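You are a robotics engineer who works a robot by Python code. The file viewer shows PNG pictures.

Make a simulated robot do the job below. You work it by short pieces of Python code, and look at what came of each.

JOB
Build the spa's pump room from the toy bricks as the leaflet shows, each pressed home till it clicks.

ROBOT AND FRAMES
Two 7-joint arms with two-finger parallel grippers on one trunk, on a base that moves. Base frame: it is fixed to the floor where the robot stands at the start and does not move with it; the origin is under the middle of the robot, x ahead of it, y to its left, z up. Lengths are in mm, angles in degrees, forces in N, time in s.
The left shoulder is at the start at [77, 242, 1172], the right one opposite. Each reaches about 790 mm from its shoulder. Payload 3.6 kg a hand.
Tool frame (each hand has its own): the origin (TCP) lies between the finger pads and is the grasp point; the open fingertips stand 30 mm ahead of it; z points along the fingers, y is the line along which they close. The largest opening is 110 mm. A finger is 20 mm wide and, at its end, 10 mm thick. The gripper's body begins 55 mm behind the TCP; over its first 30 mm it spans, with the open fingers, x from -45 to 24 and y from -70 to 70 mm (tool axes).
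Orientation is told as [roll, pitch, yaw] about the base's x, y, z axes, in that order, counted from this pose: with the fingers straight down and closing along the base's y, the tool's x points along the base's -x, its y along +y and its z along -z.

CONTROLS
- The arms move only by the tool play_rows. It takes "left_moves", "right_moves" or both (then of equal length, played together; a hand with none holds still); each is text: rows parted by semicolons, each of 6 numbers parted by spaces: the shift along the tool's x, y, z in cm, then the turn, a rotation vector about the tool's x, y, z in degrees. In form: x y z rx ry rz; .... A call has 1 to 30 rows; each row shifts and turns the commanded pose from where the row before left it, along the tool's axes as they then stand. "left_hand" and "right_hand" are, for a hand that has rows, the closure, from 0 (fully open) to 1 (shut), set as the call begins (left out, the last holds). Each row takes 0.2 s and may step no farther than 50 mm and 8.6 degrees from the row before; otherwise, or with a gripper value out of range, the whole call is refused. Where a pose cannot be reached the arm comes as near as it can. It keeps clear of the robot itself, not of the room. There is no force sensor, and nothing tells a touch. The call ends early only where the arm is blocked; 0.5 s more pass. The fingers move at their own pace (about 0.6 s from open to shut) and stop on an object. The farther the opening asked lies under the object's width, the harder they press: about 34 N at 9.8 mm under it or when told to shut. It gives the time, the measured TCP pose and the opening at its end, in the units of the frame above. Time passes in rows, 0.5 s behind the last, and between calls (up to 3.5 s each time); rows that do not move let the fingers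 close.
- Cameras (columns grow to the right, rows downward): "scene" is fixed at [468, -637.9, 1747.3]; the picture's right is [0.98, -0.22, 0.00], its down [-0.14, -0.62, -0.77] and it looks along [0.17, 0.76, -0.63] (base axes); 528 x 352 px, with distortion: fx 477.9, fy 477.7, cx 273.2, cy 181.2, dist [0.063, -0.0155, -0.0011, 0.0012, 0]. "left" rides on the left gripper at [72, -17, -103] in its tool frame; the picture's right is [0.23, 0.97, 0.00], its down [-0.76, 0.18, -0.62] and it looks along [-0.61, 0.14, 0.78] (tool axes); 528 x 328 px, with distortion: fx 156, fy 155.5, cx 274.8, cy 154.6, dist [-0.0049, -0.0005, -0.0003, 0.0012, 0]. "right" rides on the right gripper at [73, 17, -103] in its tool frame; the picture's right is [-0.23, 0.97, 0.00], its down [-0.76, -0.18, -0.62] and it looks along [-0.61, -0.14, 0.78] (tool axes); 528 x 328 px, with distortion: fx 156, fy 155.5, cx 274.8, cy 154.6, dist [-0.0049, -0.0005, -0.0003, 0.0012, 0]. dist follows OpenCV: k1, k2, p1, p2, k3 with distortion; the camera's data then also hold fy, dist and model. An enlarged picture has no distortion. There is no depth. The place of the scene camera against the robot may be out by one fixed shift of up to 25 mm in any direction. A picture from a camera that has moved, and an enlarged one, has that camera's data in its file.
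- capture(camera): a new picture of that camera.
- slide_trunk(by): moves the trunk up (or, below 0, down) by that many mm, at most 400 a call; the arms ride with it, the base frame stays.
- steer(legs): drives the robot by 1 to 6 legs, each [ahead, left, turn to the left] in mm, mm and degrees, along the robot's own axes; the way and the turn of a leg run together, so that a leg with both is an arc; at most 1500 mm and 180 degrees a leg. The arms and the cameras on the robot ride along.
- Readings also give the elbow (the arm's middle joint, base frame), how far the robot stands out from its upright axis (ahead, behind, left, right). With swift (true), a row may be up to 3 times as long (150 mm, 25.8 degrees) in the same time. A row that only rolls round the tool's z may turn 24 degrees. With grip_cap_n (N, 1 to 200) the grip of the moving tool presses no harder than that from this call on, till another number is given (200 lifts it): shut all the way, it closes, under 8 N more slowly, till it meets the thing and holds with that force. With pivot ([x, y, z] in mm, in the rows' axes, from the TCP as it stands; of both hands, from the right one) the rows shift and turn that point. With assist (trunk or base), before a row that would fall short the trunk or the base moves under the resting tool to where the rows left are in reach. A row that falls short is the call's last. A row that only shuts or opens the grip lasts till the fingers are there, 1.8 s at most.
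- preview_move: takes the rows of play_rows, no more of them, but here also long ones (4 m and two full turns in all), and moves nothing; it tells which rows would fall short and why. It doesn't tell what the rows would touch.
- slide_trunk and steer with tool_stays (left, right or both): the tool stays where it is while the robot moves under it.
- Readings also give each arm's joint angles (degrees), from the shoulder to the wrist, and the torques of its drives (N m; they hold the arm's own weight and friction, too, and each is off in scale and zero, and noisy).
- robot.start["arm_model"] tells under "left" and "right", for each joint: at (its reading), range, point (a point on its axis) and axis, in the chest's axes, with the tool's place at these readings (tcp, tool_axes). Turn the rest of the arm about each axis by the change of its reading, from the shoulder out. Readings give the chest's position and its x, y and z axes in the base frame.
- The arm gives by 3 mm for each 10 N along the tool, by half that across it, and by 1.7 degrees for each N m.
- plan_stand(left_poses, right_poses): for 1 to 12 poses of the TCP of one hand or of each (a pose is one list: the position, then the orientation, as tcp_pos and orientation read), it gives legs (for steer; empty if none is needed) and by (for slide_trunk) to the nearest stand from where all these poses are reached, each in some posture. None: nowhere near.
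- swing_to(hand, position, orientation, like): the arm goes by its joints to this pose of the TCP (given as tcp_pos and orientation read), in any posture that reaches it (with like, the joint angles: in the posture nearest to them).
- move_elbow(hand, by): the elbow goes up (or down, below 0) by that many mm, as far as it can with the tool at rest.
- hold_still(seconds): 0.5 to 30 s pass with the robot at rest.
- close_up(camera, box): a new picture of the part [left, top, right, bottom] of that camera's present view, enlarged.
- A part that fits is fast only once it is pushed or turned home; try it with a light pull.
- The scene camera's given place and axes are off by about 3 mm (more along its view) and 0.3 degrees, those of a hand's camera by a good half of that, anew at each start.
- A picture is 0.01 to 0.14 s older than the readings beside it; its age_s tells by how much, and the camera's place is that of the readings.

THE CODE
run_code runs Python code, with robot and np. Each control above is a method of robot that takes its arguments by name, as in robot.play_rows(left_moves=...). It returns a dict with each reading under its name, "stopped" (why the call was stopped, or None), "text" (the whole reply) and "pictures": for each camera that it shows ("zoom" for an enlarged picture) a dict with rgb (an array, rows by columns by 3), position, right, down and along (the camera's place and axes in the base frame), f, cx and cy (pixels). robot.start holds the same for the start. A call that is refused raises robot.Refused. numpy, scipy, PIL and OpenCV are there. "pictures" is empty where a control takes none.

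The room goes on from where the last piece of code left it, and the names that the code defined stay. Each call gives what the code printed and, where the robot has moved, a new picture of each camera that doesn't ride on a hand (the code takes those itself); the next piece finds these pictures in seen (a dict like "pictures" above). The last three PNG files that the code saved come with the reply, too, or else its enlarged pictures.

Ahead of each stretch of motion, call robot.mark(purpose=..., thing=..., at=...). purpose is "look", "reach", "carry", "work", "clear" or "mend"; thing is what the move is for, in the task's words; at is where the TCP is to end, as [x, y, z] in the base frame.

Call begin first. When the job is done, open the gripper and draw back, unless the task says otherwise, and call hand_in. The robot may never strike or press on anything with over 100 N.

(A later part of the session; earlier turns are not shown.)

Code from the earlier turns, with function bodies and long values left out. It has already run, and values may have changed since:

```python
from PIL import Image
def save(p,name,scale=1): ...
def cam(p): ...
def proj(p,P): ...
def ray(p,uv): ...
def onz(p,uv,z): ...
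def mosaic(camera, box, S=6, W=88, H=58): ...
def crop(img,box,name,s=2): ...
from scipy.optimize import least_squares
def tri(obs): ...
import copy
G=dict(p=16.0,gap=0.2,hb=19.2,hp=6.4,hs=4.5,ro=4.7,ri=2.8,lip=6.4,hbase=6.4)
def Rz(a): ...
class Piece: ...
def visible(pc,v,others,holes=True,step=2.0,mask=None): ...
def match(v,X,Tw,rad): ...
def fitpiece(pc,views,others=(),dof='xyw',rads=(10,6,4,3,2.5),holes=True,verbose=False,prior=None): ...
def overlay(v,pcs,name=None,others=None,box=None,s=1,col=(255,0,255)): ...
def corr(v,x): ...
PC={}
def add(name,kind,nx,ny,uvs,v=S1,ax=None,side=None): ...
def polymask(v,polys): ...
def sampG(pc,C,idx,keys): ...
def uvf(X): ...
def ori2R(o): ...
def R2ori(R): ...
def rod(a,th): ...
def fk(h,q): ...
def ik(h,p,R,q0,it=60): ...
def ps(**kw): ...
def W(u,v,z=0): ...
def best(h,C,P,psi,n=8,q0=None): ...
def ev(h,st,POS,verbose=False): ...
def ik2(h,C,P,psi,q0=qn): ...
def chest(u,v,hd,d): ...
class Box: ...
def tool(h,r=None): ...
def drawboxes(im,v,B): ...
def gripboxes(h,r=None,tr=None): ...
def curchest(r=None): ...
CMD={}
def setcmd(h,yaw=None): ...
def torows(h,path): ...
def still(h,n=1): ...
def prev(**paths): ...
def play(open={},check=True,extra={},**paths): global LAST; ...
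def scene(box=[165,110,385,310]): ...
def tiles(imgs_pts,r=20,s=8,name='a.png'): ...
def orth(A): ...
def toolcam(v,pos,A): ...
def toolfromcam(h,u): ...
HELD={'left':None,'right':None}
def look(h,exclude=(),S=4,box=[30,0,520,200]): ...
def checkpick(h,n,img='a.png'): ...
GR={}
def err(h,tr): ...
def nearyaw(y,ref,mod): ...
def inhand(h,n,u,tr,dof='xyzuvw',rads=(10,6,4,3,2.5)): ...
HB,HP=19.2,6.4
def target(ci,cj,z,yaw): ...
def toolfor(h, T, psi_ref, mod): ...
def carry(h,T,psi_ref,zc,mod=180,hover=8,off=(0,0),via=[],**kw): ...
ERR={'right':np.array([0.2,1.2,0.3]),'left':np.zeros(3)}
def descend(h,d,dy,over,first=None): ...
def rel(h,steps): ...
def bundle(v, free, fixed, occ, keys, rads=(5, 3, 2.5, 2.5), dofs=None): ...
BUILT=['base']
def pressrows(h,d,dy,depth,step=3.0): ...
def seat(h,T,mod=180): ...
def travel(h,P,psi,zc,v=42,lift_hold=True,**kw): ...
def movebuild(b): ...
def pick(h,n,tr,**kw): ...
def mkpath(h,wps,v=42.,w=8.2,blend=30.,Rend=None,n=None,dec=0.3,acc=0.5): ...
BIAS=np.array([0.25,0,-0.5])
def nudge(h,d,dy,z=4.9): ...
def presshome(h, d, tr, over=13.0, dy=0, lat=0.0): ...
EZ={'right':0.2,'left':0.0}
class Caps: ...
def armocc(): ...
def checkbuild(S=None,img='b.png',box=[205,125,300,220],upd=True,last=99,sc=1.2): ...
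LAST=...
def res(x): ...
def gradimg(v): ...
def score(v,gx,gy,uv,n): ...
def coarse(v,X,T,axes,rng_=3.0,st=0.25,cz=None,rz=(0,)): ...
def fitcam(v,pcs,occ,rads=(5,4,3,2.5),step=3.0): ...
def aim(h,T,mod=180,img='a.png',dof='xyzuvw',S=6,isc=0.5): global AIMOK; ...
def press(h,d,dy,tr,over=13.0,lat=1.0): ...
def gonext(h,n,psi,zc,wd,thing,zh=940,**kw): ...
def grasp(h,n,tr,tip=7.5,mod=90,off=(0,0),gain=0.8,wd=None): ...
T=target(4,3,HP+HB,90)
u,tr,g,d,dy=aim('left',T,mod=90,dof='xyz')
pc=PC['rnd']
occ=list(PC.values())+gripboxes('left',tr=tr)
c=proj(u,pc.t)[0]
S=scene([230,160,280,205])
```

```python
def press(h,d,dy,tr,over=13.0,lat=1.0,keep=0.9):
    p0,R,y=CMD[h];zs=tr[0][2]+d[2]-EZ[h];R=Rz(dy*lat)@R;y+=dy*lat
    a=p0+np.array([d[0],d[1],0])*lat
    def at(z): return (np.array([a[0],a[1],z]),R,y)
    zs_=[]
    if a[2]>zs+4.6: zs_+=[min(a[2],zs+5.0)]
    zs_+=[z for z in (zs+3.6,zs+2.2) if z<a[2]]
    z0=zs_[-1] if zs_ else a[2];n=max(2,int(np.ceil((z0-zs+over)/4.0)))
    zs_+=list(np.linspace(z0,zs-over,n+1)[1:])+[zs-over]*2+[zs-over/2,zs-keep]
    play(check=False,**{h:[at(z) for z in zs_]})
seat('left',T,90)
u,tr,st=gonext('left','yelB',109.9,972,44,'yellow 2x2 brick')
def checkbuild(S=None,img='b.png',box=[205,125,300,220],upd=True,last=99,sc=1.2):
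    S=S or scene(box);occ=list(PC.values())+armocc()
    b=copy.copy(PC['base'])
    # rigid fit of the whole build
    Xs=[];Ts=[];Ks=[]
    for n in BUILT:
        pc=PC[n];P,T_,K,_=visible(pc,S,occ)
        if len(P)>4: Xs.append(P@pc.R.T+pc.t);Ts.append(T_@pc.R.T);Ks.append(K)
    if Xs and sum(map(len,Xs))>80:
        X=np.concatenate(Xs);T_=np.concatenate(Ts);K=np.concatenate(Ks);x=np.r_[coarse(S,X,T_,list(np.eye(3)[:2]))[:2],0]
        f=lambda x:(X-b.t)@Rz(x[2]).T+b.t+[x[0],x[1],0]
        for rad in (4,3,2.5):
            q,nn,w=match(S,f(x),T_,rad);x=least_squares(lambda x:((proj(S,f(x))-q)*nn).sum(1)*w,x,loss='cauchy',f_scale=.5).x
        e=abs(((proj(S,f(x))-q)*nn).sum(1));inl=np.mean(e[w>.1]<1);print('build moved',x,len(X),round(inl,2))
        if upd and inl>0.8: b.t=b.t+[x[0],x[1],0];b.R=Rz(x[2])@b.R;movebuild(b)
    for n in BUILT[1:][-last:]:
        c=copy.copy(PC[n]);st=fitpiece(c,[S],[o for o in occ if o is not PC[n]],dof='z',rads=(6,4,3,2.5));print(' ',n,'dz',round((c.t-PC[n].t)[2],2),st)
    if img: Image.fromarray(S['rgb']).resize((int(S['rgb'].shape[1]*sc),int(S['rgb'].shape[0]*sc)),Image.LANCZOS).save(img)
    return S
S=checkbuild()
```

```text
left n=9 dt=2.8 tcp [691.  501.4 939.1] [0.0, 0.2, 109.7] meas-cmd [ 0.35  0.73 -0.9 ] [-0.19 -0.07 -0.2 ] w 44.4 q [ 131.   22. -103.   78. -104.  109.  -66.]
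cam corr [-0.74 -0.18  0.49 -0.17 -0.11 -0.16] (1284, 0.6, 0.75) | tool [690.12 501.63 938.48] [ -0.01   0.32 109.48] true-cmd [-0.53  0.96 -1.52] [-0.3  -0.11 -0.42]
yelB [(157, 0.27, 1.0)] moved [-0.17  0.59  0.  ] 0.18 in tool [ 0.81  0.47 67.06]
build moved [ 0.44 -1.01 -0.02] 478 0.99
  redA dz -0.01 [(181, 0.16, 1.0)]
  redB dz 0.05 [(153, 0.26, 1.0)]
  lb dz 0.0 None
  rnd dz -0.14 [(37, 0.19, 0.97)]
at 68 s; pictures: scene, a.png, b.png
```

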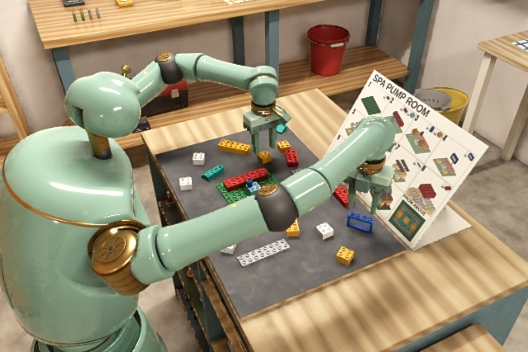

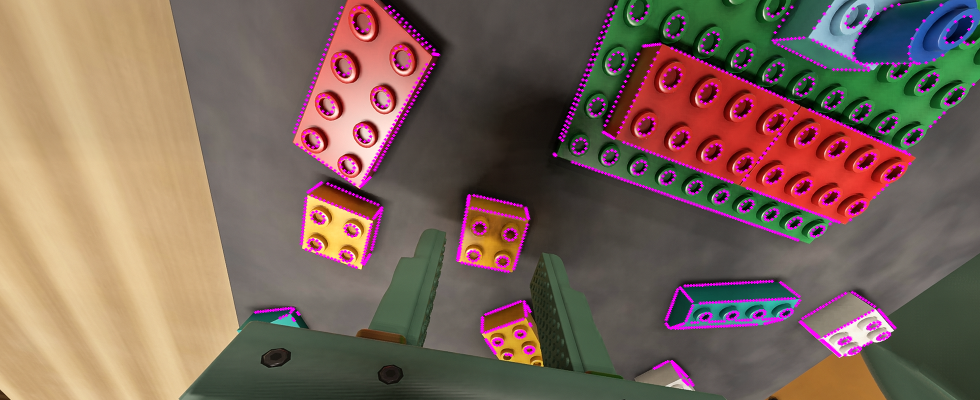

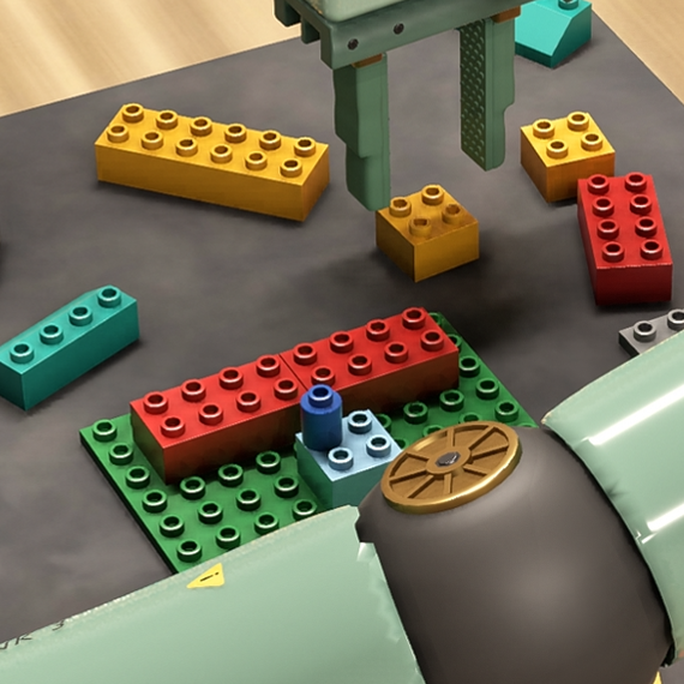

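```python
def gonext(h,n,psi,zc,wd,thing,zh=940,also={},img='b.png',**kw):
    pc=PC[n];P=np.array([*(pc.t-ERR[h])[:2],zh]);p=travel(h,P,psi,zc,**kw)
    robot.mark(purpose='reach',thing=thing,at=[*pc.t[:2],909])
    play(open={h:wd},**{h:still(h,1)+p})
    checkbuild(last=2,img=img,sc=1.0)
    return checkpick(h,n)
u,tr,st=checkpick('left','yelB',img=None)
u,tr=pick('left','yelB',tr)
T=target(7.5,1.5,HP,0)
p,P=carry('left',T,195.5,968,mod=90,hover=7,dec=0.2)
robot.mark(purpose='carry',thing='yellow 2x2 brick',at=list(P))
play(left=p)
u,tr,g,d,dy=aim('left',T,mod=90)
```

```text
cam corr [-0.25 -1.78  0.85  0.09 -0.09 -0.13] (1408, 0.35, 0.98) | tool [690.56 500.49 939.15] [ -0.08   0.06 109.51] true-cmd [-0.09 -0.18 -0.85] [-0.03 -0.1  -0.39]
yelB [(157, 0.16, 1.0)] moved [ 0.27 -0.65  0.  ] 0.05 in tool [ 0.59  0.55 67.72]
left n=4 dt=1.1 tcp [689.3 498.4 910.6] [0.1, 0.2, 110.3] meas-cmd [-1.12 -1.47  0.99] [-0.22  0.02 -0.14] w 44.4 q [ 128.   23. -103.   80. -106.  106.  -62.]
left n=1 dt=1.1 tcp [691.5 499.6 910.2] [0.2, 0.2, 110.4] meas-cmd [ 1.08 -0.27  0.59] [-0.26  0.12 -0.04] w 30.4 q [ 128.   23. -103.   80. -105.  106.  -62.]
cam corr [-0.48 -2.54  0.63  0.19 -0.14 -0.19] (1202, 0.4, 0.98) | tool [690.28 498.46 909.11] [  0.11   0.04 110.06] true-cmd [-0.14 -1.41 -0.5 ] [-0.08  0.09 -0.39]
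yelB xyw [(105, 0.35, 0.98)] world [689.99 499.11 871.43] [  0.     0.   -69.61] in tool [-0.75 -0.02 37.68] [   0.11    0.04 -179.67]
left n=16 dt=3.6 tcp [682.  349.6 922.3] [0.1, -0.2, -164.6] meas-cmd [ 0.29 -0.46 -0.71] [-0.15  0.17  0.07] w 30.4 q [ 126.    4.  -93.   74. -111.  113.   34.]
 cam corr [ 0.43 -0.28  0.75  0.21 -0.06 -0.2 ] (611, 0.3, 0.98) true-cmd [ 0.1  -0.87 -1.23] [ 0.13  0.09 -0.15]
  yelB [(106, 0.16, 0.98)] slip [-0.08 -0.04 -0.33] 
  TO TARGET [-0.37 -0.03 -6.6 ] dyaw 0.21 tilt [0.18 0.46] | if no slip [-0.46  0.01 -6.27] 0.15
at 73 s; pictures: scene, a.png
```

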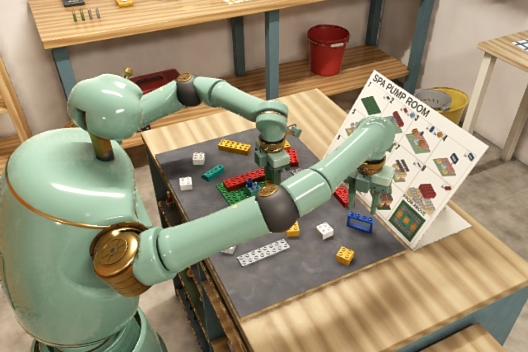

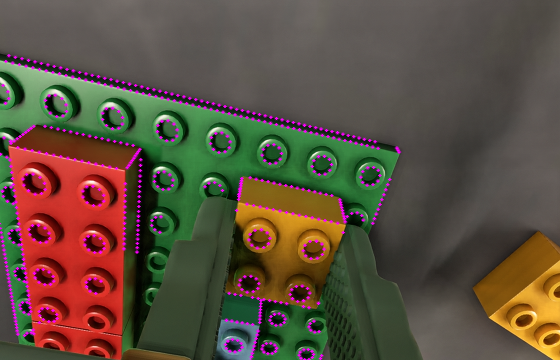

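```python
def place(h,T,st,mod,over,thing,tol=0.45,ytol=0.6,dof='xyzuvw',zn=5.0):
    u,tr,g,d,dy=st
    if not AIMOK: raise RuntimeError('poor fit')
    robot.mark(purpose='work',thing=thing,at=[float(x) for x in CMD[h][0]+d])
    for k in range(3):
        rows=nudge(h,d,dy*0.8,z=zn)
        play(check=False,**{h:rows if abs(d[2]+zn)>0.8 else rows[-1:]*2})
        u,tr,g,d,dy=st=aim(h,T,mod=mod,dof=dof,img=None)
        if not AIMOK: return st
        if np.hypot(d[0],d[1])<tol and abs(dy)<ytol: break
    else:
        print('not centred');return st
    press(h,d,dy,tr,over=over,lat=0.8)
    st=aim(h,T,mod=mod,dof=dof)
    print('SEATED' if st[3][2]>-0.7 and AIMOK else 'NOT SEATED / unsure')
    return st
st=place('left',T,(u,tr,g,d,dy),90,10,'yellow 2x2 brick')
```

```text
left n=2 dt=0.5 tcp [681.1 349.5 921.1] [0.1, -0.2, -164.6] meas-cmd [-0.21 -0.43 -0.48] [-0.15  0.17 -0.07] w 30.4 q [ 126.    4.  -93.   74. -111.  112.   34.]
 cam corr [ 0.05  0.22  1.52  0.21 -0.04 -0.31] (592, 0.31, 0.98) true-cmd [ 0.2  -0.72 -0.46] [ 0.15  0.08 -0.36]
  yelB [(106, 0.19, 0.96)] slip [-0.09 -0.01 -0.31] 
  TO TARGET [-0.1  -0.12 -5.92] dyaw 0.23 tilt [0.13 0.44] | if no slip [-0.2  -0.11 -5.61] 0.22
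left n=11 dt=2.4 tcp [681.6 350.3 914.7] [0.1, 0.0, -164.6] meas-cmd [ 0.38  0.49 -0.05] [-0.1  -0.03 -0.24] w 30.4 q [ 125.    4.  -94.   75. -111.  112.   35.]
 cam corr [ 1.11  0.55  0.62  0.21 -0.06 -0.15] (593, 0.32, 0.98) true-cmd [ 0.02 -0.69  0.26] [ 0.13 -0.1  -0.47]
  yelB [(106, 0.21, 0.98)] slip [-0.14 -0.02 -0.28] 
  TO TARGET [ 0.13 -0.06  0.22] dyaw 0.16 tilt [0.14 0.33] | if no slip [-0.02 -0.05  0.5 ] 0.15
SEATED
at 76 s; pictures: scene, a.png
```

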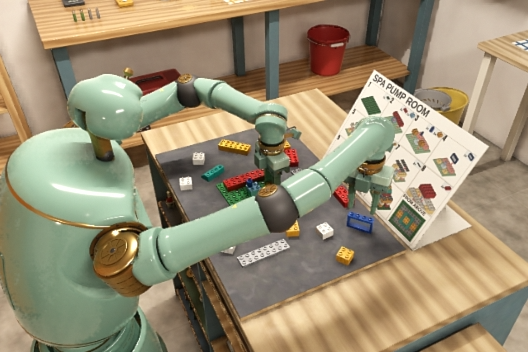

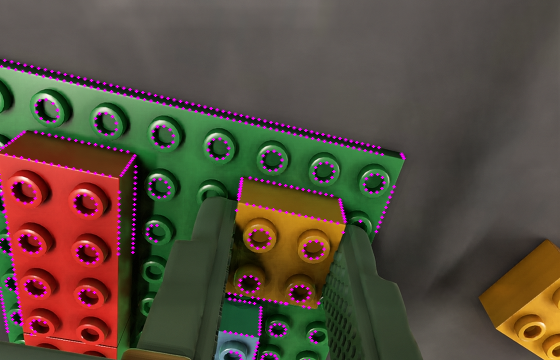

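```python
seat('left',T,90)
u,tr,st=gonext('left','yelC',277.8,960,44,'yellow 2x2 brick')
```

```text
left n=15 dt=3.8 tcp [761.3 540.5 938.2] [-0.2, -0.1, -82.5] meas-cmd [ 0.15 -0.78 -1.8 ] [-0.13  0.18 -0.3 ] w 44.3 q [ 125.   12.  -98.   48. -116.  120.   78.]
build moved [ 0.09 -0.89  0.17] 496 0.99
  rnd dz -0.19 [(41, 0.12, 0.98)]
  yelB dz 0.0 None
cam corr [-1.26  1.37  0.58 -0.05  0.2  -0.06] (594, 0.22, 1.0) | tool [760.6  540.21 939.15] [ -0.42  -0.23 -82.65] true-cmd [-0.55 -1.08 -0.85] [-0.28  0.39 -0.46]
yelC [(157, 0.21, 1.0)] moved [-0.06  0.05  0.  ] 0.07 in tool [ 0.48  0.62 67.71]
at 80 s; pictures: scene, b.png, a.png
```

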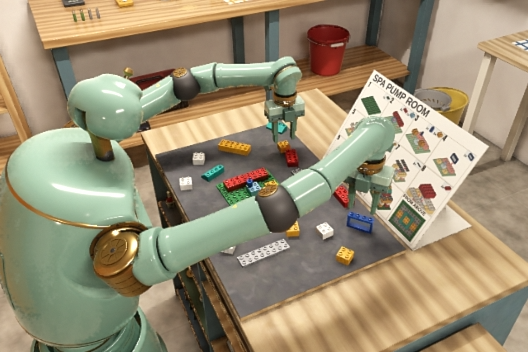

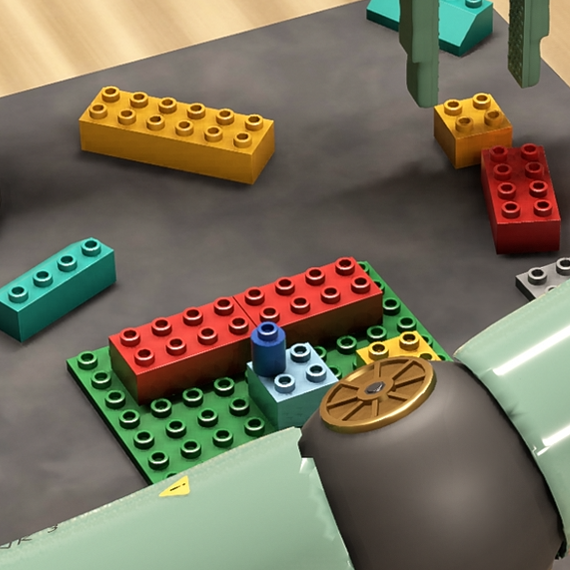

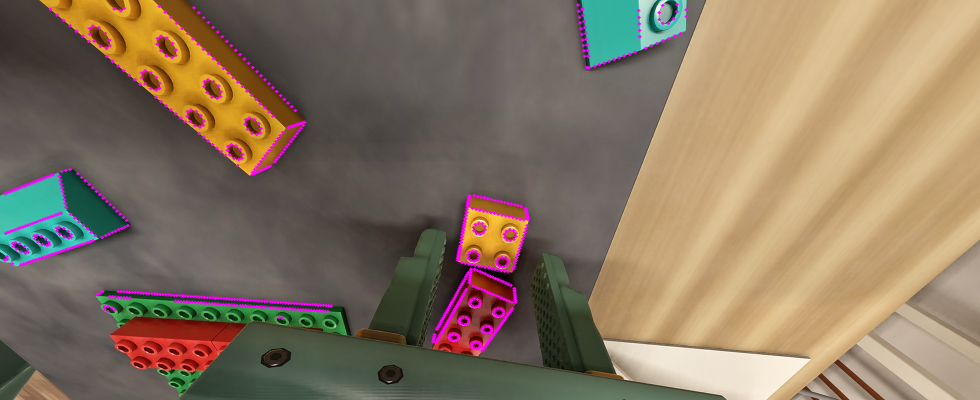

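```python
def fetch(h,n,tr,T,psi,zc,mod,thing,gk={},hover=7,off=(0,0),dec=0.2,via=[]):
    u,tr=pick(h,n,tr,**gk)
    w=LAST[h+'_width'];assert w>12,'empty grip'
    p,P=carry(h,T,psi,zc,mod=mod,hover=hover,dec=dec,off=off,via=via)
    robot.mark(purpose='carry',thing=thing,at=[float(x) for x in P])
    play(**{h:p})
    return aim(h,T,mod=mod)
ERR['left']=np.array([-0.2,-0.9,-0.7])
T=target(1.5,1.5,HP,0)
st=fetch('left','yelC',tr,T,195.5,974,90,'yellow 2x2 brick')
st=place('left',T,st,90,10,'yellow 2x2 brick')
```

```text
left n=4 dt=1.3 tcp [760.9 541.2 909.3] [-0.3, -0.1, -81.9] meas-cmd [-0.24 -0.1  -0.31] [-0.14  0.28 -0.1 ] w 44.3 q [ 122.   13.  -98.   50. -115.  115.   82.]
left n=1 dt=1.0 tcp [761.  541.4 909.5] [0.1, -0.1, -81.9] meas-cmd [-0.14  0.1  -0.11] [-0.08 -0.11 -0.1 ] w 30.3 q [ 122.   14.  -98.   51. -115.  115.   82.]
cam corr [-0.88  1.16  0.12 -0.05  0.23 -0.23] (301, 0.25, 0.98) | tool [761.01 540.97 909.02] [ -0.16  -0.12 -82.18] true-cmd [-0.13 -0.33 -0.59] [-0.14  0.15 -0.38]
yelC xyw [(104, 0.39, 0.93)] world [761.12 540.32 871.43] [0.   0.   8.12] in tool [-0.58  0.13 37.59] [ 0.12 -0.16 90.3 ]
left n=16 dt=3.6 tcp [589.7 322.6 921.7] [-0.1, -0.1, -164.4] meas-cmd [ 0.61 -0.65 -1.42] [0.07 0.12 0.08] w 30.3 q [ 127.    8.  -90.   97. -108.  109.   55.]
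 cam corr [ 0.35 -0.02  0.5   0.11  0.09 -0.12] (900, 0.43, 0.89) true-cmd [ 0.89 -0.94 -0.42] [ 0.15  0.26 -0.11]
  yelC [(106, 0.18, 0.98)] slip [ 0.37 -0.13 -0.71] 
  TO TARGET [-1.28  0.07 -7.99] dyaw 0.25 tilt [ 0.02 -0.01] | if no slip [-0.91  0.19 -7.28] 0.11
left n=2 dt=0.5 tcp [588.6 321.9 919.8] [-0.1, -0.1, -164.3] meas-cmd [ 0.6  -1.18 -0.69] [0.07 0.12 0.04] w 30.3 q [ 126.    8.  -90.   98. -108.  109.   56.]
 cam corr [ 0.24  0.25  1.01  0.12  0.02 -0.18] (888, 0.42, 0.89) true-cmd [-0.1  -0.58  0.17] [ 0.1   0.27 -0.17]
  yelC [(106, 0.17, 0.98)] slip [ 0.35 -0.12 -0.69] 
  TO TARGET [ 0.72 -0.65 -5.93] dyaw 0.15 tilt [-0.02  0.03] | if no slip [ 1.06 -0.53 -5.24] 0.03
left n=2 dt=0.5 tcp [589.5 323.1 919.5] [-0.1, -0.2, -164.4] meas-cmd [ 0.48  0.34 -0.41] [ 0.04  0.22 -0.14] w 30.3 q [ 126.    8.  -91.   97. -108.  109.   56.]
 cam corr [ 0.89 -0.73  1.95  0.18  0.12  0.01] (888, 0.44, 0.89) true-cmd [ 0.66 -0.42 -0.11] [ 0.14  0.29 -0.29]
  yelC [(106, 0.18, 0.98)] slip [ 0.33 -0.12 -0.69] 
  TO TARGET [-0.93 -0.03 -5.07] dyaw 0.19 tilt [0.03 0.05] | if no slip [-0.6   0.08 -4.38] 0.07
left n=2 dt=0.5 tcp [589.5 322.8 920.2] [-0.1, -0.1, -164.4] meas-cmd [1.22 0.23 0.02] [ 0.07  0.12 -0.24] w 30.3 q [ 126.    8.  -91.   97. -108.  109.   56.]
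 cam corr [ 0.79 -0.62  0.25  0.17  0.05 -0.23] (895, 0.45, 0.88) true-cmd [ 0.89 -0.94 -0.03] [ 0.14  0.25 -0.38]
  yelC [(106, 0.17, 0.98)] slip [ 0.34 -0.11 -0.69] 
  TO TARGET [-0.28  0.53 -5.42] dyaw 0.17 tilt [0.03 0.01] | if no slip [ 0.06  0.63 -4.73] 0.06
not centred
at 88 s; pictures: scene, a.png
```

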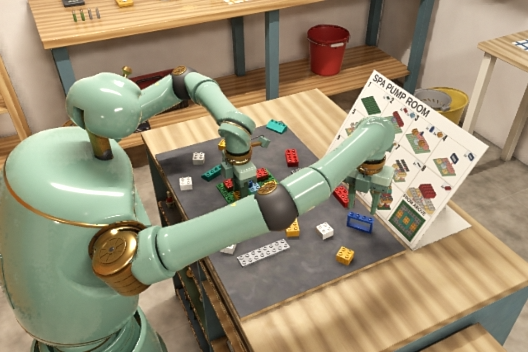

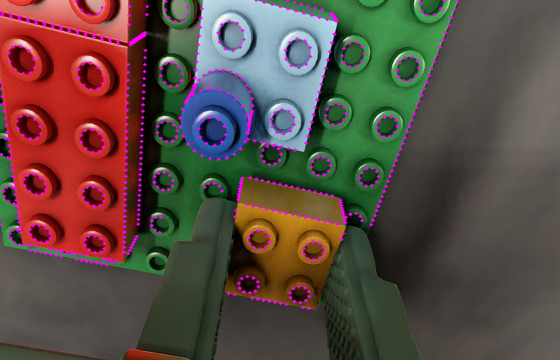

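```python
LAST=robot.hold_still(seconds=0.7);print(LAST['clock'],LAST['left_tcp_pos']-CMD['left'][0])
st=aim('left',T,mod=90,img=None)
LAST=robot.hold_still(seconds=0.5);print(LAST['clock'],LAST['left_tcp_pos']-CMD['left'][0])
st=aim('left',T,mod=90)
```

```text
88.2 [1.22 0.23 0.02]
 cam corr [ 0.79 -0.6   0.33  0.16  0.05 -0.23] (894, 0.47, 0.88) true-cmd [ 0.88 -0.92 -0.04] [ 0.13  0.25 -0.38]
  yelC [(106, 0.18, 0.98)] slip [ 0.35 -0.12 -0.7 ] 
  TO TARGET [-0.29  0.51 -5.42] dyaw 0.17 tilt [-0.    0.01] | if no slip [ 0.06  0.62 -4.72] 0.06
88.7 [1.22 0.23 0.02]
 cam corr [ 0.77 -0.6   0.35  0.17  0.04 -0.23] (891, 0.46, 0.87) true-cmd [ 0.88 -0.92 -0.04] [ 0.14  0.25 -0.38]
  yelC [(106, 0.18, 0.98)] slip [ 0.35 -0.12 -0.69] 
  TO TARGET [-0.29  0.5  -5.41] dyaw 0.18 tilt [-0.01 -0.01] | if no slip [ 0.06  0.61 -4.72] 0.06
at 89 s; pictures: scene, a.png
```

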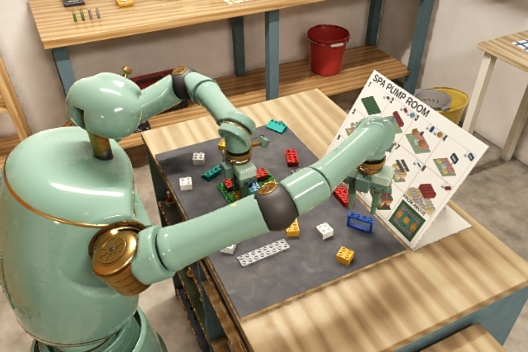

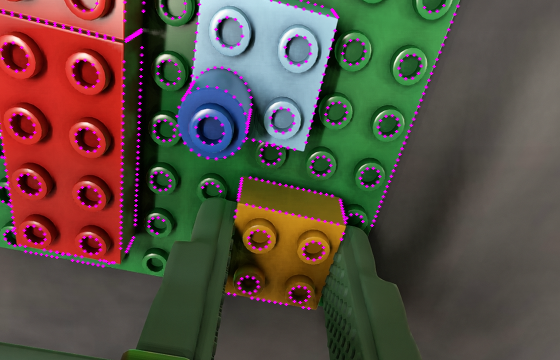

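```python
def seton(h,d,dy,tr,r=0.6,pre=2.2,gain=1.0,axes=(1,1)):
    p0,R,y=CMD[h];zs=tr[0][2]+d[2]-EZ[h];R=Rz(dy*0.8)@R;y+=dy*0.8
    a=p0+np.array([d[0],d[1],0])*gain;B=PC['base'].R
    def at(z,o=(0,0)): return (np.array([a[0],a[1],z])+B@[o[0]*axes[0],o[1]*axes[1],0],R,y)
    zt=zs+4.2;rows=[at(max(zt+0.8,min(a[2],zt+1.5))),at(zt-0.3),at(zt-pre*0.6)]
    if r>0: rows+=[at(zt-pre*0.7,(r,0)),at(zt-pre*0.8,(0,r)),at(zt-pre*0.9,(-r,0)),at(zt-pre,(0,-r)),at(zt-pre,(r*.7,0))]
    rows+=[at(zt-pre-0.3)]
    play(check=False,**{h:rows})
u,tr,g,d,dy=st
seton('left',d,dy,tr,r=0.6,gain=0.7)
st=aim('left',T,mod=90)
```

```text
left n=9 dt=2.0 tcp [587.7 322.6 919.4] [-0.1, -0.2, -163.9] meas-cmd [-0.39 -0.33  2.32] [0.04 0.22 0.16] w 30.3 q [ 126.    8.  -91.   98. -108.  109.   56.]
 cam corr [ 0.45 -1.83 -0.02  0.09  0.17 -0.19] (874, 0.46, 0.87) true-cmd [ 0.54 -0.81  0.82] [ 0.12  0.34 -0.05]
  yelC [(106, 0.18, 0.98)] slip [ 0.33 -0.13 -0.69] 
  TO TARGET [ 0.17 -0.1  -3.17] dyaw -0.21 tilt [0.04 0.11] | if no slip [ 0.5   0.03 -2.47] -0.36
at 91 s; pictures: scene, a.png
```

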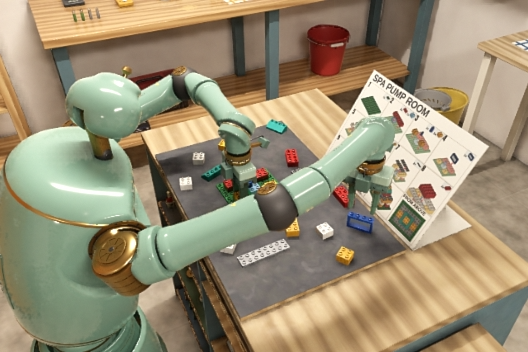

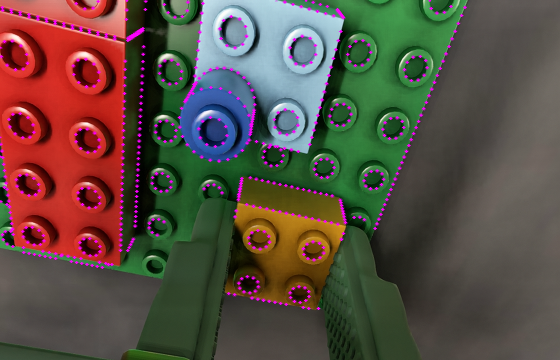

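```python
u,tr,g,d,dy=st
press('left',d,0,tr,over=10,lat=0)
st=aim('left',T,mod=90)
```

```text
left n=7 dt=1.6 tcp [588.4 323.2 915.1] [-0.1, 0.0, -163.9] meas-cmd [0.31 0.27 0.63] [0.1  0.03 0.16] w 30.3 q [ 126.    8.  -91.   98. -109.  108.   57.]
 cam corr [ 1.24 -0.69  1.48  0.08  0.1  -0.13] (891, 0.45, 0.87) true-cmd [ 0.39 -0.85 -0.05] [ 0.1   0.1  -0.02]
  yelC [(106, 0.16, 0.98)] slip [ 0.31 -0.16 -0.78] 
  TO TARGET [ 0.19 -0.09  0.21] dyaw -0.21 tilt [0.08 0.03] | if no slip [0.51 0.08 1.  ] -0.4
at 92 s; pictures: scene, a.png
```

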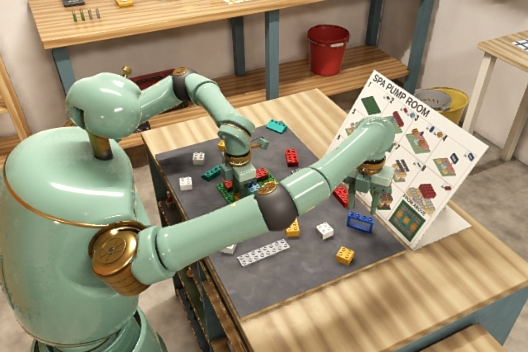

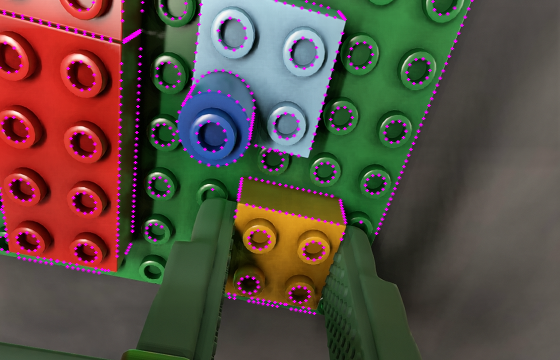

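```python
seat('left',T,90)
_aim=aim
def aim(h,T,mod=180,img='a.png',dof='xyzuvw',S=6,isc=0.5,box=[130,10,420,185]):
    n=HELD[h];pc=PC[n]
    v=mosaic(h,box,S=S,W=528//S,H=328//S)
    tr=toolfromcam(h,v);pc.t=tr[0]+tr[1]@GR[h][0];pc.R=tr[1]@GR[h][1]
    occ=list(PC.values())+gripboxes(h,tr=tr)
    u,x,st=fitcam(v,[PC[k] for k in BUILT],occ,rads=(6,5,4,3,3),step=2)
    tr=toolfromcam(h,u);pc.t=tr[0]+tr[1]@GR[h][0];pc.R=tr[1]@GR[h][1]
    d0=T[0]-pc.t;dy0=nearyaw(T[1],pc.yaw,mod)-pc.yaw
    e,er=err(h,tr);print(' cam corr',x,st,'true-cmd',e,np.degrees(er))
    occ=[o for o in PC.values()]+gripboxes(h,tr=tr)
    pc.t=pc.t+tr[1]@BIAS*2
    st2=fitpiece(pc,[u],occ,dof=dof,rads=(7,5,3,3))
    tfit=pc.t-tr[1]@BIAS*('z' in dof)
    g=(tr[1].T@(tfit-tr[0]),tr[1].T@pc.R)
    d=T[0]-tfit;dy=nearyaw(T[1],pc.yaw,mod)-pc.yaw
    tl=np.degrees(np.cross([0,0,1],pc.R[:,2]))@PC['base'].R
    print(' ',n,st2,'slip',g[0]-GR[h][0],'\n  TO TARGET',PC['base'].R.T@d,'dyaw',round(dy,2),'tilt',tl[:2],'| if no slip',PC['base'].R.T@d0,round(dy0,2))
    if img:
        c=proj(u,pc.t)[0];overlay(u,[PC[k] for k in BUILT]+[pc],img,others=occ,box=[c[0]-560,c[1]-460,c[0]+560,c[1]+260],s=isc)
    global AIMOK; AIMOK=st[2]>0.8 and st2[0][2]>0.8
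    if not AIMOK: print('  !!! poor fit')
    return u,tr,g,d,dy
u,tr,st=checkpick('right','win')
```

```text
cam corr [-1.66 -1.06 -0.27 -0.08 -0.05  0.04] (1354, 0.31, 0.98) | tool [866.54 161.68 966.14] [   0.     -0.25 -127.45] true-cmd [-0.73  0.5   1.14] [-0.2   0.15  0.09]
win [(168, 0.15, 1.0)] moved [-0.18 -0.55  0.  ] -0.08 in tool [-0.09  1.07 94.71]
at 92 s; pictures: a.png
```

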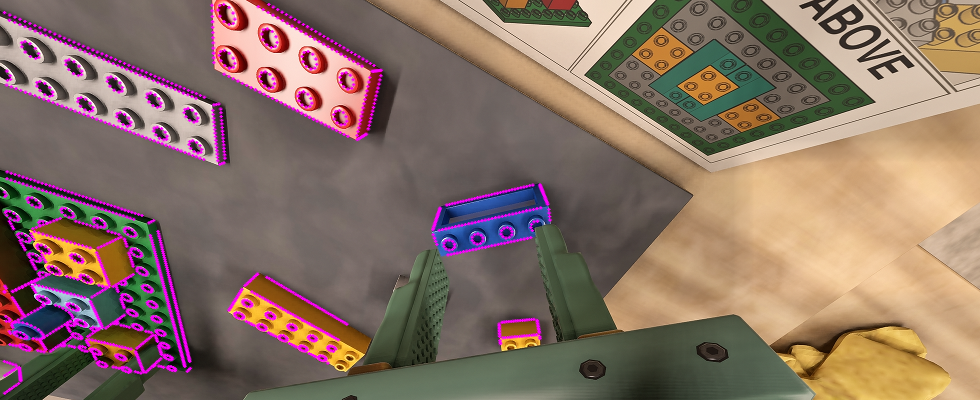

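```python
pc=PC['win'];e,er=err('right',tr)
pl=still('left',1)+travel('left',W(615,465,975),168.5,975)
yw=nearyaw(pc.yaw,CMD['right'][2],90);Pw=pc.t+[0,0,46]-e*np.array([.8,.8,.4])
pr=still('right',4)+mkpath('right',[([Pw[0],Pw[1],955],yw),(Pw,yw)],v=18,blend=5)
print(len(pl),len(pr))
robot.mark(purpose='reach',thing='blue window',at=[float(x) for x in Pw])
play(left=pl,right=pr,open={'left':44,'right':78})
play(open={'right':0},check=False,right=still('right',1))
checkbuild(last=3,sc=1.0)
u,tr=look('right',exclude=['win']);GR['right']=inhand('right','win',u,tr,'xyw');HELD['right']='win'
overlay(u,[PC['win']],'a.png',others=gripboxes('right',tr=tr),box=[700,250,1250,650],s=1.2);
```

```text
13 10
left n=13 dt=3.2 tcp [469.1 611.4 975.2] [0.2, -0.1, 168.6] meas-cmd [ 0.73 -1.04  0.2 ] [-0.18  0.14  0.1 ] w 44.4 q [ 145.   66.  -98.  126. -108.  126.   -8.]
right n=13 dt=3.2 tcp [867.5 162.5 918. ] [-0.1, -0.3, -127.5] meas-cmd [-0.18  2.27  1.03] [-0.18  0.26  0.12] w 78.2 q [ 126.   24. -108.   49. -108.  112.  -52.]
right n=1 dt=1.2 tcp [867.9 162.4 918.2] [-0.1, -0.3, -127.7] meas-cmd [0.22 2.17 1.23] [-0.18  0.26 -0.08] w 62.6 q [ 126.   24. -108.   49. -108.  112.  -52.]
build moved [-0.24  0.1   0.07] 1023 0.98
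  rnd dz -0.2 [(57, 0.33, 0.95)]
  yelB dz 0.16 [(93, 0.17, 0.99)]
  yelC dz 0.08 [(82, 0.24, 0.96)]
cam corr [-0.94 -0.67 -0.74  0.01 -0.    0.06] (674, 0.35, 0.96) | tool [866.8  161.28 917.55] [  -0.05   -0.38 -127.49] true-cmd [-0.89  1.06  0.57] [-0.27  0.27  0.13]
win xyw [(133, 0.3, 1.0)] world [866.24 160.79 871.43] [  0.     0.   -37.56] in tool [-0.42 -0.1  46.12] [ 0.38 -0.05 89.93]
at 97 s; pictures: scene, b.png, a.png
```

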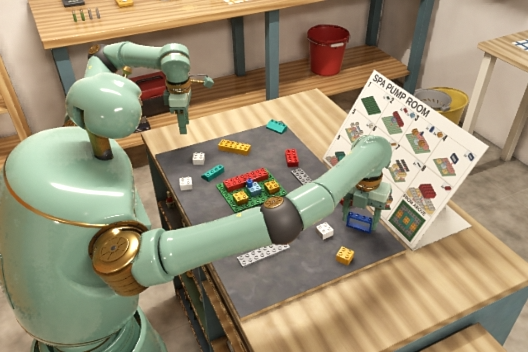

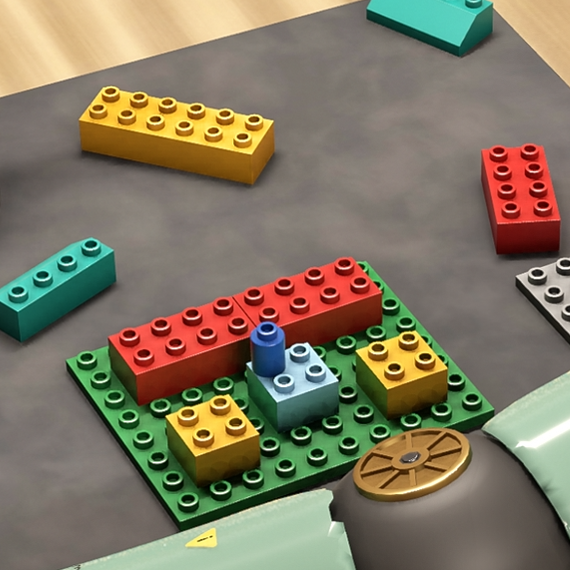

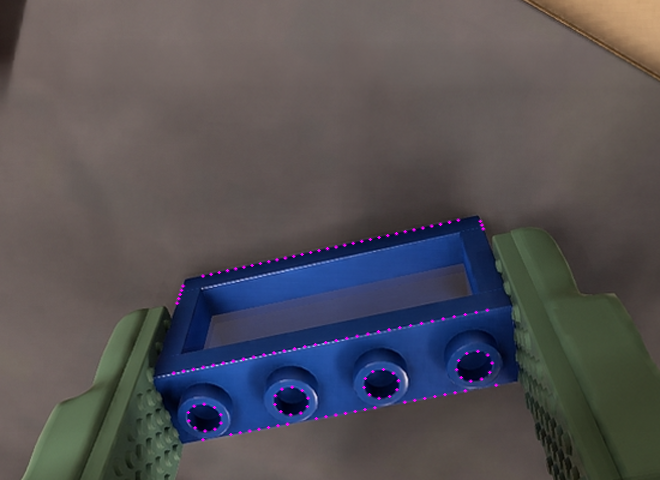

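```python
Piece.h=property(lambda s:{'brick':G['hb'],'slope':G['hb'],'round':G['hb'],'plate':G['hp'],'base':G['hbase'],'window':G['hb']+19.2}[s.kind])
GR['right']=inhand('right','win',u,tr,'xyw')
ERR['right']=np.array([-1.0,1.3,0.3])
T=target(4.5,6,HP+HB,0)
p,P=carry('right',T,-74.5,982,mod=180,hover=7,dec=0.2)
robot.mark(purpose='carry',thing='blue window',at=[float(x) for x in P])
play(right=p)
st=aim('right',T,isc=0.7)
```

```text
win xyw [(134, 0.14, 1.0)] world [866.39 160.9  871.43] [  0.     0.   -37.54] in tool [-0.25 -0.05 46.12] [ 0.38 -0.05 89.95]
right n=14 dt=3.3 tcp [613.7 406.4 949.6] [-0.1, 0.2, -74.0] meas-cmd [-1.9   2.93 -0.25] [0.16 0.15 0.06] w 62.6 q [ 132.    4.  -95.   83. -102.  109.  -49.]
 cam corr [ 0.62 -0.66 -1.88  0.05  0.12  0.08] (940, 0.2, 0.96) true-cmd [-0.96  1.72 -0.24] [0.15 0.22 0.1 ]
  win [(134, 0.12, 0.91)] slip [-0.23  0.03  0.25] 
  TO TARGET [-0.05 -0.32 -6.21] dyaw -0.11 tilt [0.58 0.12] | if no slip [-0.01 -0.56 -6.46] -0.1
at 100 s; pictures: scene, a.png
```

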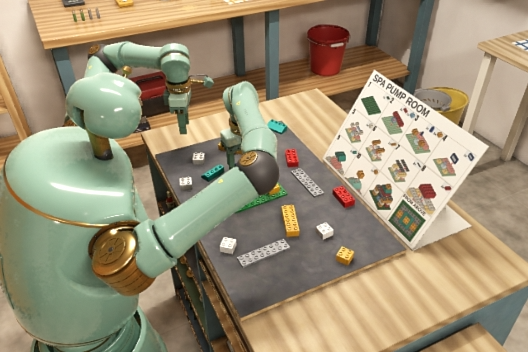

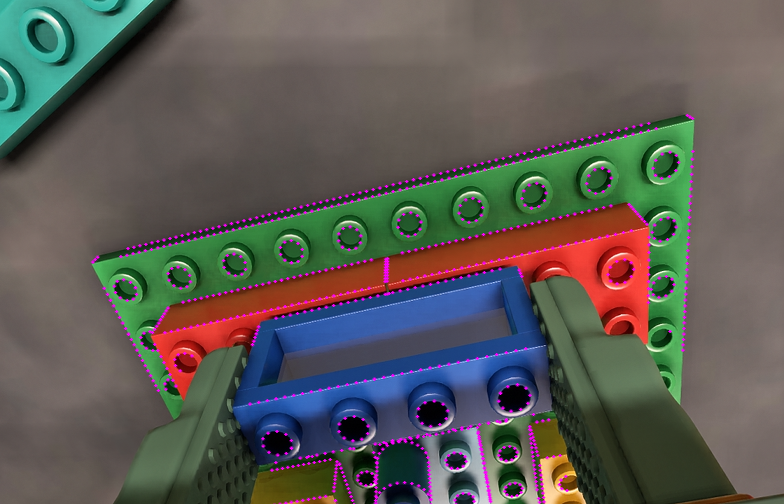

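```python
u,tr,g,d,dy=st
robot.mark(purpose='work',thing='blue window',at=[float(x) for x in CMD['right'][0]+d])
seton('right',d+PC['base'].R@[0,-0.1,-0.1],dy,tr,r=0.6)
st=aim('right',T)
```

```text
right n=9 dt=2.2 tcp [615.4 404.  947.4] [-0.1, 0.1, -74.1] meas-cmd [-0.27  0.95  2.6 ] [0.07 0.12 0.04] w 62.6 q [ 132.    4.  -95.   83. -102.  108.  -48.]
 cam corr [ 0.2  -1.24 -1.21  0.16  0.1   0.02] (885, 0.21, 0.95) true-cmd [-0.9   1.54  1.42] [0.2  0.23 0.08]
  win [(133, 0.18, 0.93)] slip [ 0.43  0.52 -0.3 ] 
  TO TARGET [-0.51 -0.42 -3.36] dyaw -0.31 tilt [ 1.11 -0.44] | if no slip [ 0.02  0.01 -3.06] 0.0
at 102 s; pictures: scene, a.png
```

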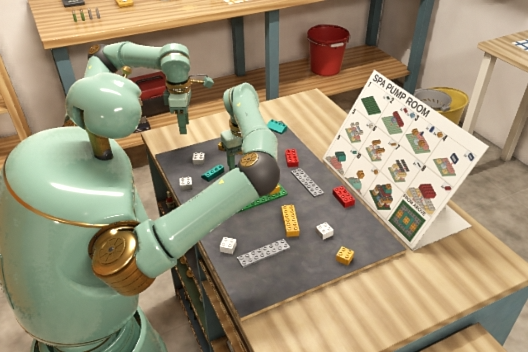

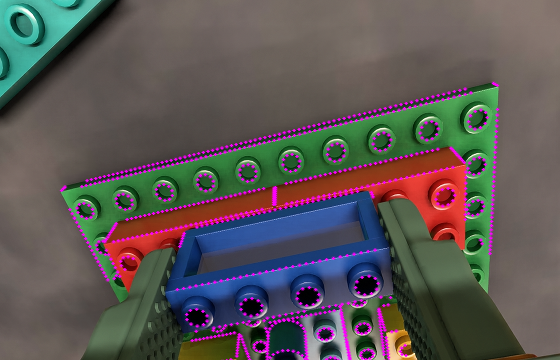

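```python
u,tr,g,d,dy=st
press('right',d,0,tr,over=10,lat=0)
st=aim('right',T,dof='xyzw')
```

```text
right n=8 dt=1.8 tcp [614.9 404.5 943.5] [0.0, 0.1, -74.1] meas-cmd [-0.77  1.45  1.75] [0.1  0.03 0.04] w 62.6 q [ 131.    4.  -95.   84. -102.  108.  -48.]
 cam corr [ 1.24 -2.38 -1.54  0.04  0.11 -0.04] (826, 0.23, 0.95) true-cmd [-0.98  1.62  1.1 ] [0.16 0.13 0.08]
  win [(134, 0.27, 0.93)] slip [-0.37 -0.01  0.44] 
  TO TARGET [0.02 0.34 0.75] dyaw -0.01 tilt [0.57 0.03] | if no slip [ 0.01 -0.03  0.3 ] 0.0
at 104 s; pictures: scene, a.png
```

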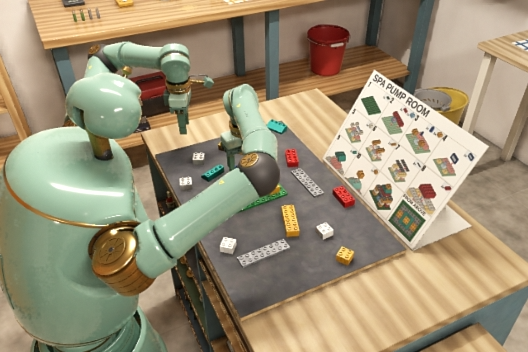

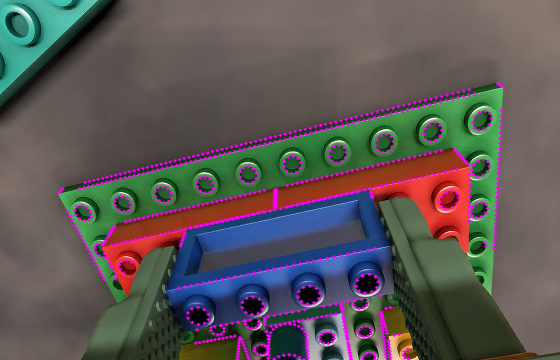

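```python
seat('right',T)
ERR['right']=np.array([-0.6,1.3,0.3])
u,tr,st=gonext('right','whA',-116.5,990,76,'white 2x2 brick')
```

```text
right n=12 dt=3.0 tcp [531.1 164.8 941.1] [-0.2, -0.2, -116.5] meas-cmd [-0.34  1.25  1.1 ] [-0.09  0.27 -0.  ] w 75.5 q [ 132.   48.  -86.  137. -102.  114.    3.]
build moved [ 0.23 -0.1   0.08] 444 0.99
  yelC dz 0.0 None
  win dz -0.13 [(29, 0.18, 1.0)]
cam corr [-0.32 -1.5  -1.43  0.18 -0.01  0.07] (230, 0.1, 1.0) | tool [530.4  164.72 940.11] [  -0.29   -0.28 -116.35] true-cmd [-1.05  1.17  0.11] [-0.12  0.38  0.15]
whA [(157, 0.13, 1.0)] moved [-0.01  0.09  0.  ] -0.21 in tool [ 0.73  0.64 68.67]
at 107 s; pictures: scene, b.png, a.png
```

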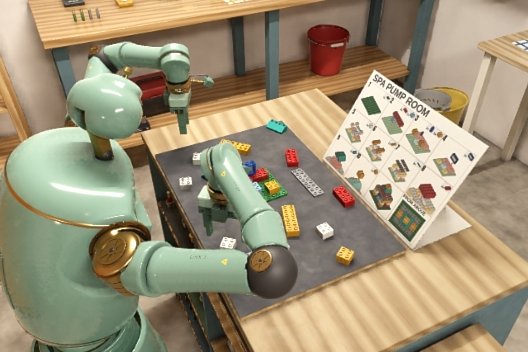

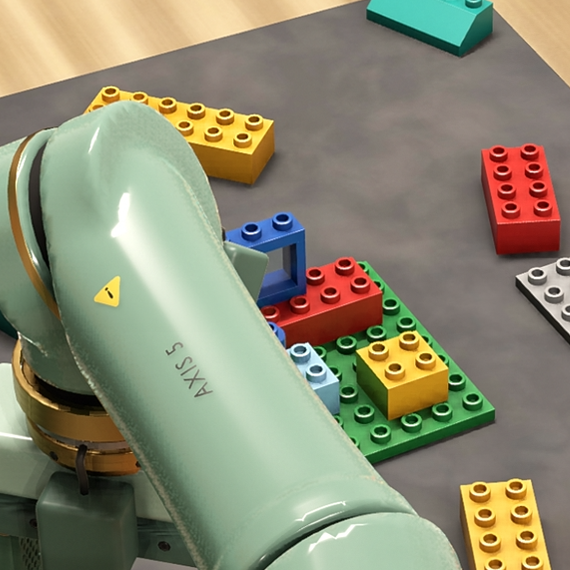

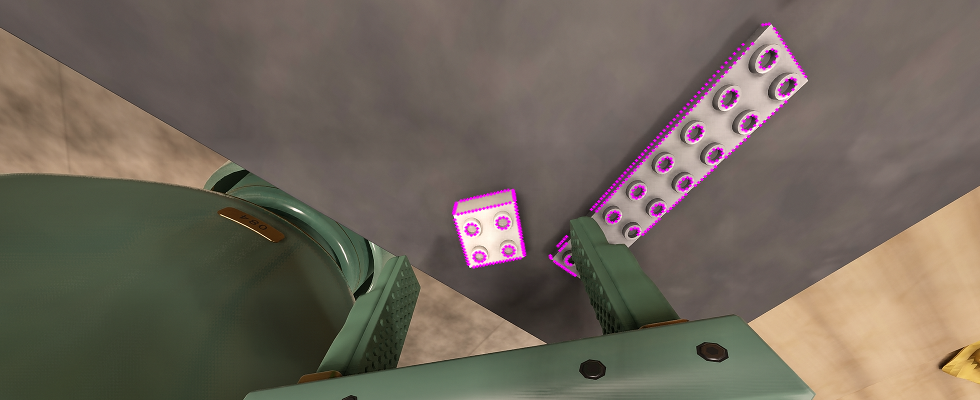

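```python
def setcheck(h,T,st,mod,thing,r=0.6,axes=(1,1),dof='xyzuvw',bias=(0,0)):
    u,tr,g,d,dy=st
    if not AIMOK: raise RuntimeError('poor fit')
    robot.mark(purpose='work',thing=thing,at=[float(x) for x in CMD[h][0]+d])
    seton(h,d+PC['base'].R@[bias[0],bias[1],0],dy,tr,r=r,axes=axes)
    return aim(h,T,mod=mod,dof=dof)
def finish(h,T,st,mod,over,dof='xyzuvw'):
    u,tr,g,d,dy=st
    if not AIMOK or d[2]<-3.65 or np.hypot(d[0],d[1])>0.55: print('NOT ENTERED / unsure');return st
    press(h,d,0,tr,over=over,lat=0)
    st=aim(h,T,mod=mod,dof=dof)
    print('SEATED' if st[3][2]>-0.5 and AIMOK else 'NOT SEATED / unsure');return st
T=target(1.5,1.5,HP+HB,0)
st=fetch('right','whA',tr,T,-164.5,962,90,'white 2x2 brick',gk=dict(wd=44))
st=setcheck('right',T,st,90,'white 2x2 brick')
st=finish('right',T,st,90,10)
```

```text
right n=4 dt=1.1 tcp [529.7 166.6 910.7] [-0.1, -0.2, -116.8] meas-cmd [-1.97  2.6   1.85] [-0.13  0.18  0.07] w 43.9 q [ 128.   49.  -88.  140. -106.  111.    6.]
right n=1 dt=0.8 tcp [529.6 166.6 910.3] [-0.1, -0.2, -116.8] meas-cmd [-2.07  2.6   1.45] [-0.13  0.18  0.07] w 30.4 q [ 128.   49.  -88.  140. -106.  111.    6.]
cam corr [-0.62 -0.71 -1.97  0.05  0.02 -0.1 ] (252, 0.11, 1.0) | tool [530.63 166.02 909.47] [  -0.06   -0.26 -116.9 ] true-cmd [-1.05  2.02  0.62] [-0.2   0.17 -0.03]
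whA xyw [(106, 0.21, 1.0)] world [530.2  165.5  871.43] [  0.     0.   -27.06] in tool [-0.48 -0.1  38.04] [ 0.26 -0.06 89.85]
right n=11 dt=2.7 tcp [589.2 321.6 942.8] [-0.2, -0.2, -163.6] meas-cmd [-0.36  0.89  1.03] [0.14 0.25 0.27] w 30.4 q [ 127.   19.  -87.  105. -110.  115.   47.]
 cam corr [-1.12  0.46 -1.44 -0.03 -0.13  0.03] (1061, 0.52, 0.89) true-cmd [-0.07  0.9   0.94] [0.05 0.28 0.4 ]
  whA [(106, 0.14, 0.97)] slip [-0.16  0.14 -0.  ] 
  TO TARGET [-0.07  0.59 -7.64] dyaw -0.45 tilt [0.08 0.24] | if no slip [-0.23  0.44 -7.64] -0.4
right n=9 dt=1.9 tcp [587.9 321.5 938.6] [-0.1, 0.1, -164.2] meas-cmd [-1.43  0.24  2.03] [ 0.12 -0.07  0.03] w 30.4 q [ 127.   19.  -88.  106. -110.  114.   48.]
 cam corr [-0.54 -0.61 -2.12  0.01  0.05  0.25] (1037, 0.51, 0.88) true-cmd [-0.6   0.87  1.71] [-0.08 -0.16  0.36]
  whA [(107, 0.17, 0.97)] slip [-0.1   0.19 -0.07] 
  TO TARGET [ 0.2   0.1  -3.28] dyaw -0.04 tilt [-0.26 -0.18] | if no slip [ 0.1  -0.09 -3.2 ] 0.0
right n=7 dt=1.6 tcp [588.2 322.9 934.4] [-0.1, 0.0, -164.2] meas-cmd [-1.13  1.64  0.5 ] [0.1  0.03 0.03] w 30.4 q [ 126.   19.  -88.  106. -110.  114.   48.]
 cam corr [-0.37 -0.02 -1.36  0.07 -0.15  0.3 ] (1022, 0.52, 0.87) true-cmd [-0.54  0.88  1.01] [-0.06 -0.1   0.36]
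  whA [(108, 0.18, 0.97)] slip [ 0.07  0.26 -0.26] 
  TO TARGET [ 0.01  0.15 -0.1 ] dyaw -0.12 tilt [-0.33 -0.32] | if no slip [ 0.08 -0.1   0.16] -0.0
SEATED
at 115 s; pictures: scene, a.png
```

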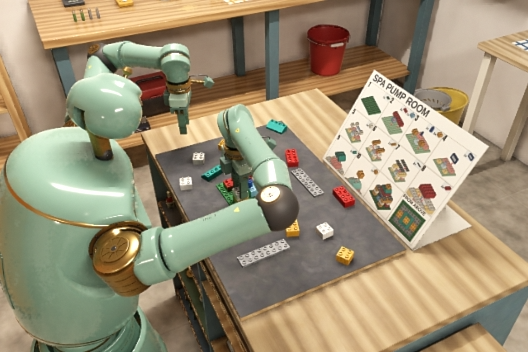

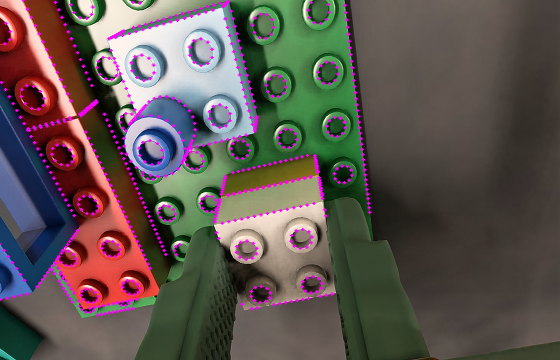

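```python
seat('right',T,90)
u,tr,st=gonext('right','whB',-162.6,975,44,'white 2x2 brick')
```

```text
right n=11 dt=2.9 tcp [773.1 160.9 942.1] [0.1, -0.2, -162.5] meas-cmd [-1.55  1.15  2.1 ] [-0.16  0.16  0.1 ] w 44.5 q [ 131.   38. -102.   84. -112.  115.    3.]
build moved [-0.18  0.21 -0.12] 1546 0.97
  win dz -0.14 [(180, 0.23, 1.0)]
  whA dz 0.09 [(149, 0.26, 0.99)]
cam corr [-0.43  0.7  -1.22  0.07 -0.08  0.03] (1152, 0.19, 0.98) | tool [773.67 161.03 941.2 ] [   0.09   -0.2  -162.48] true-cmd [-0.99  1.28  1.2 ] [-0.15  0.17  0.12]
whB [(157, 0.23, 0.99)] moved [ 0.   -0.01  0.  ] -0.02 in tool [ 0.62 -0.01 69.77]
at 118 s; pictures: scene, b.png, a.png
```

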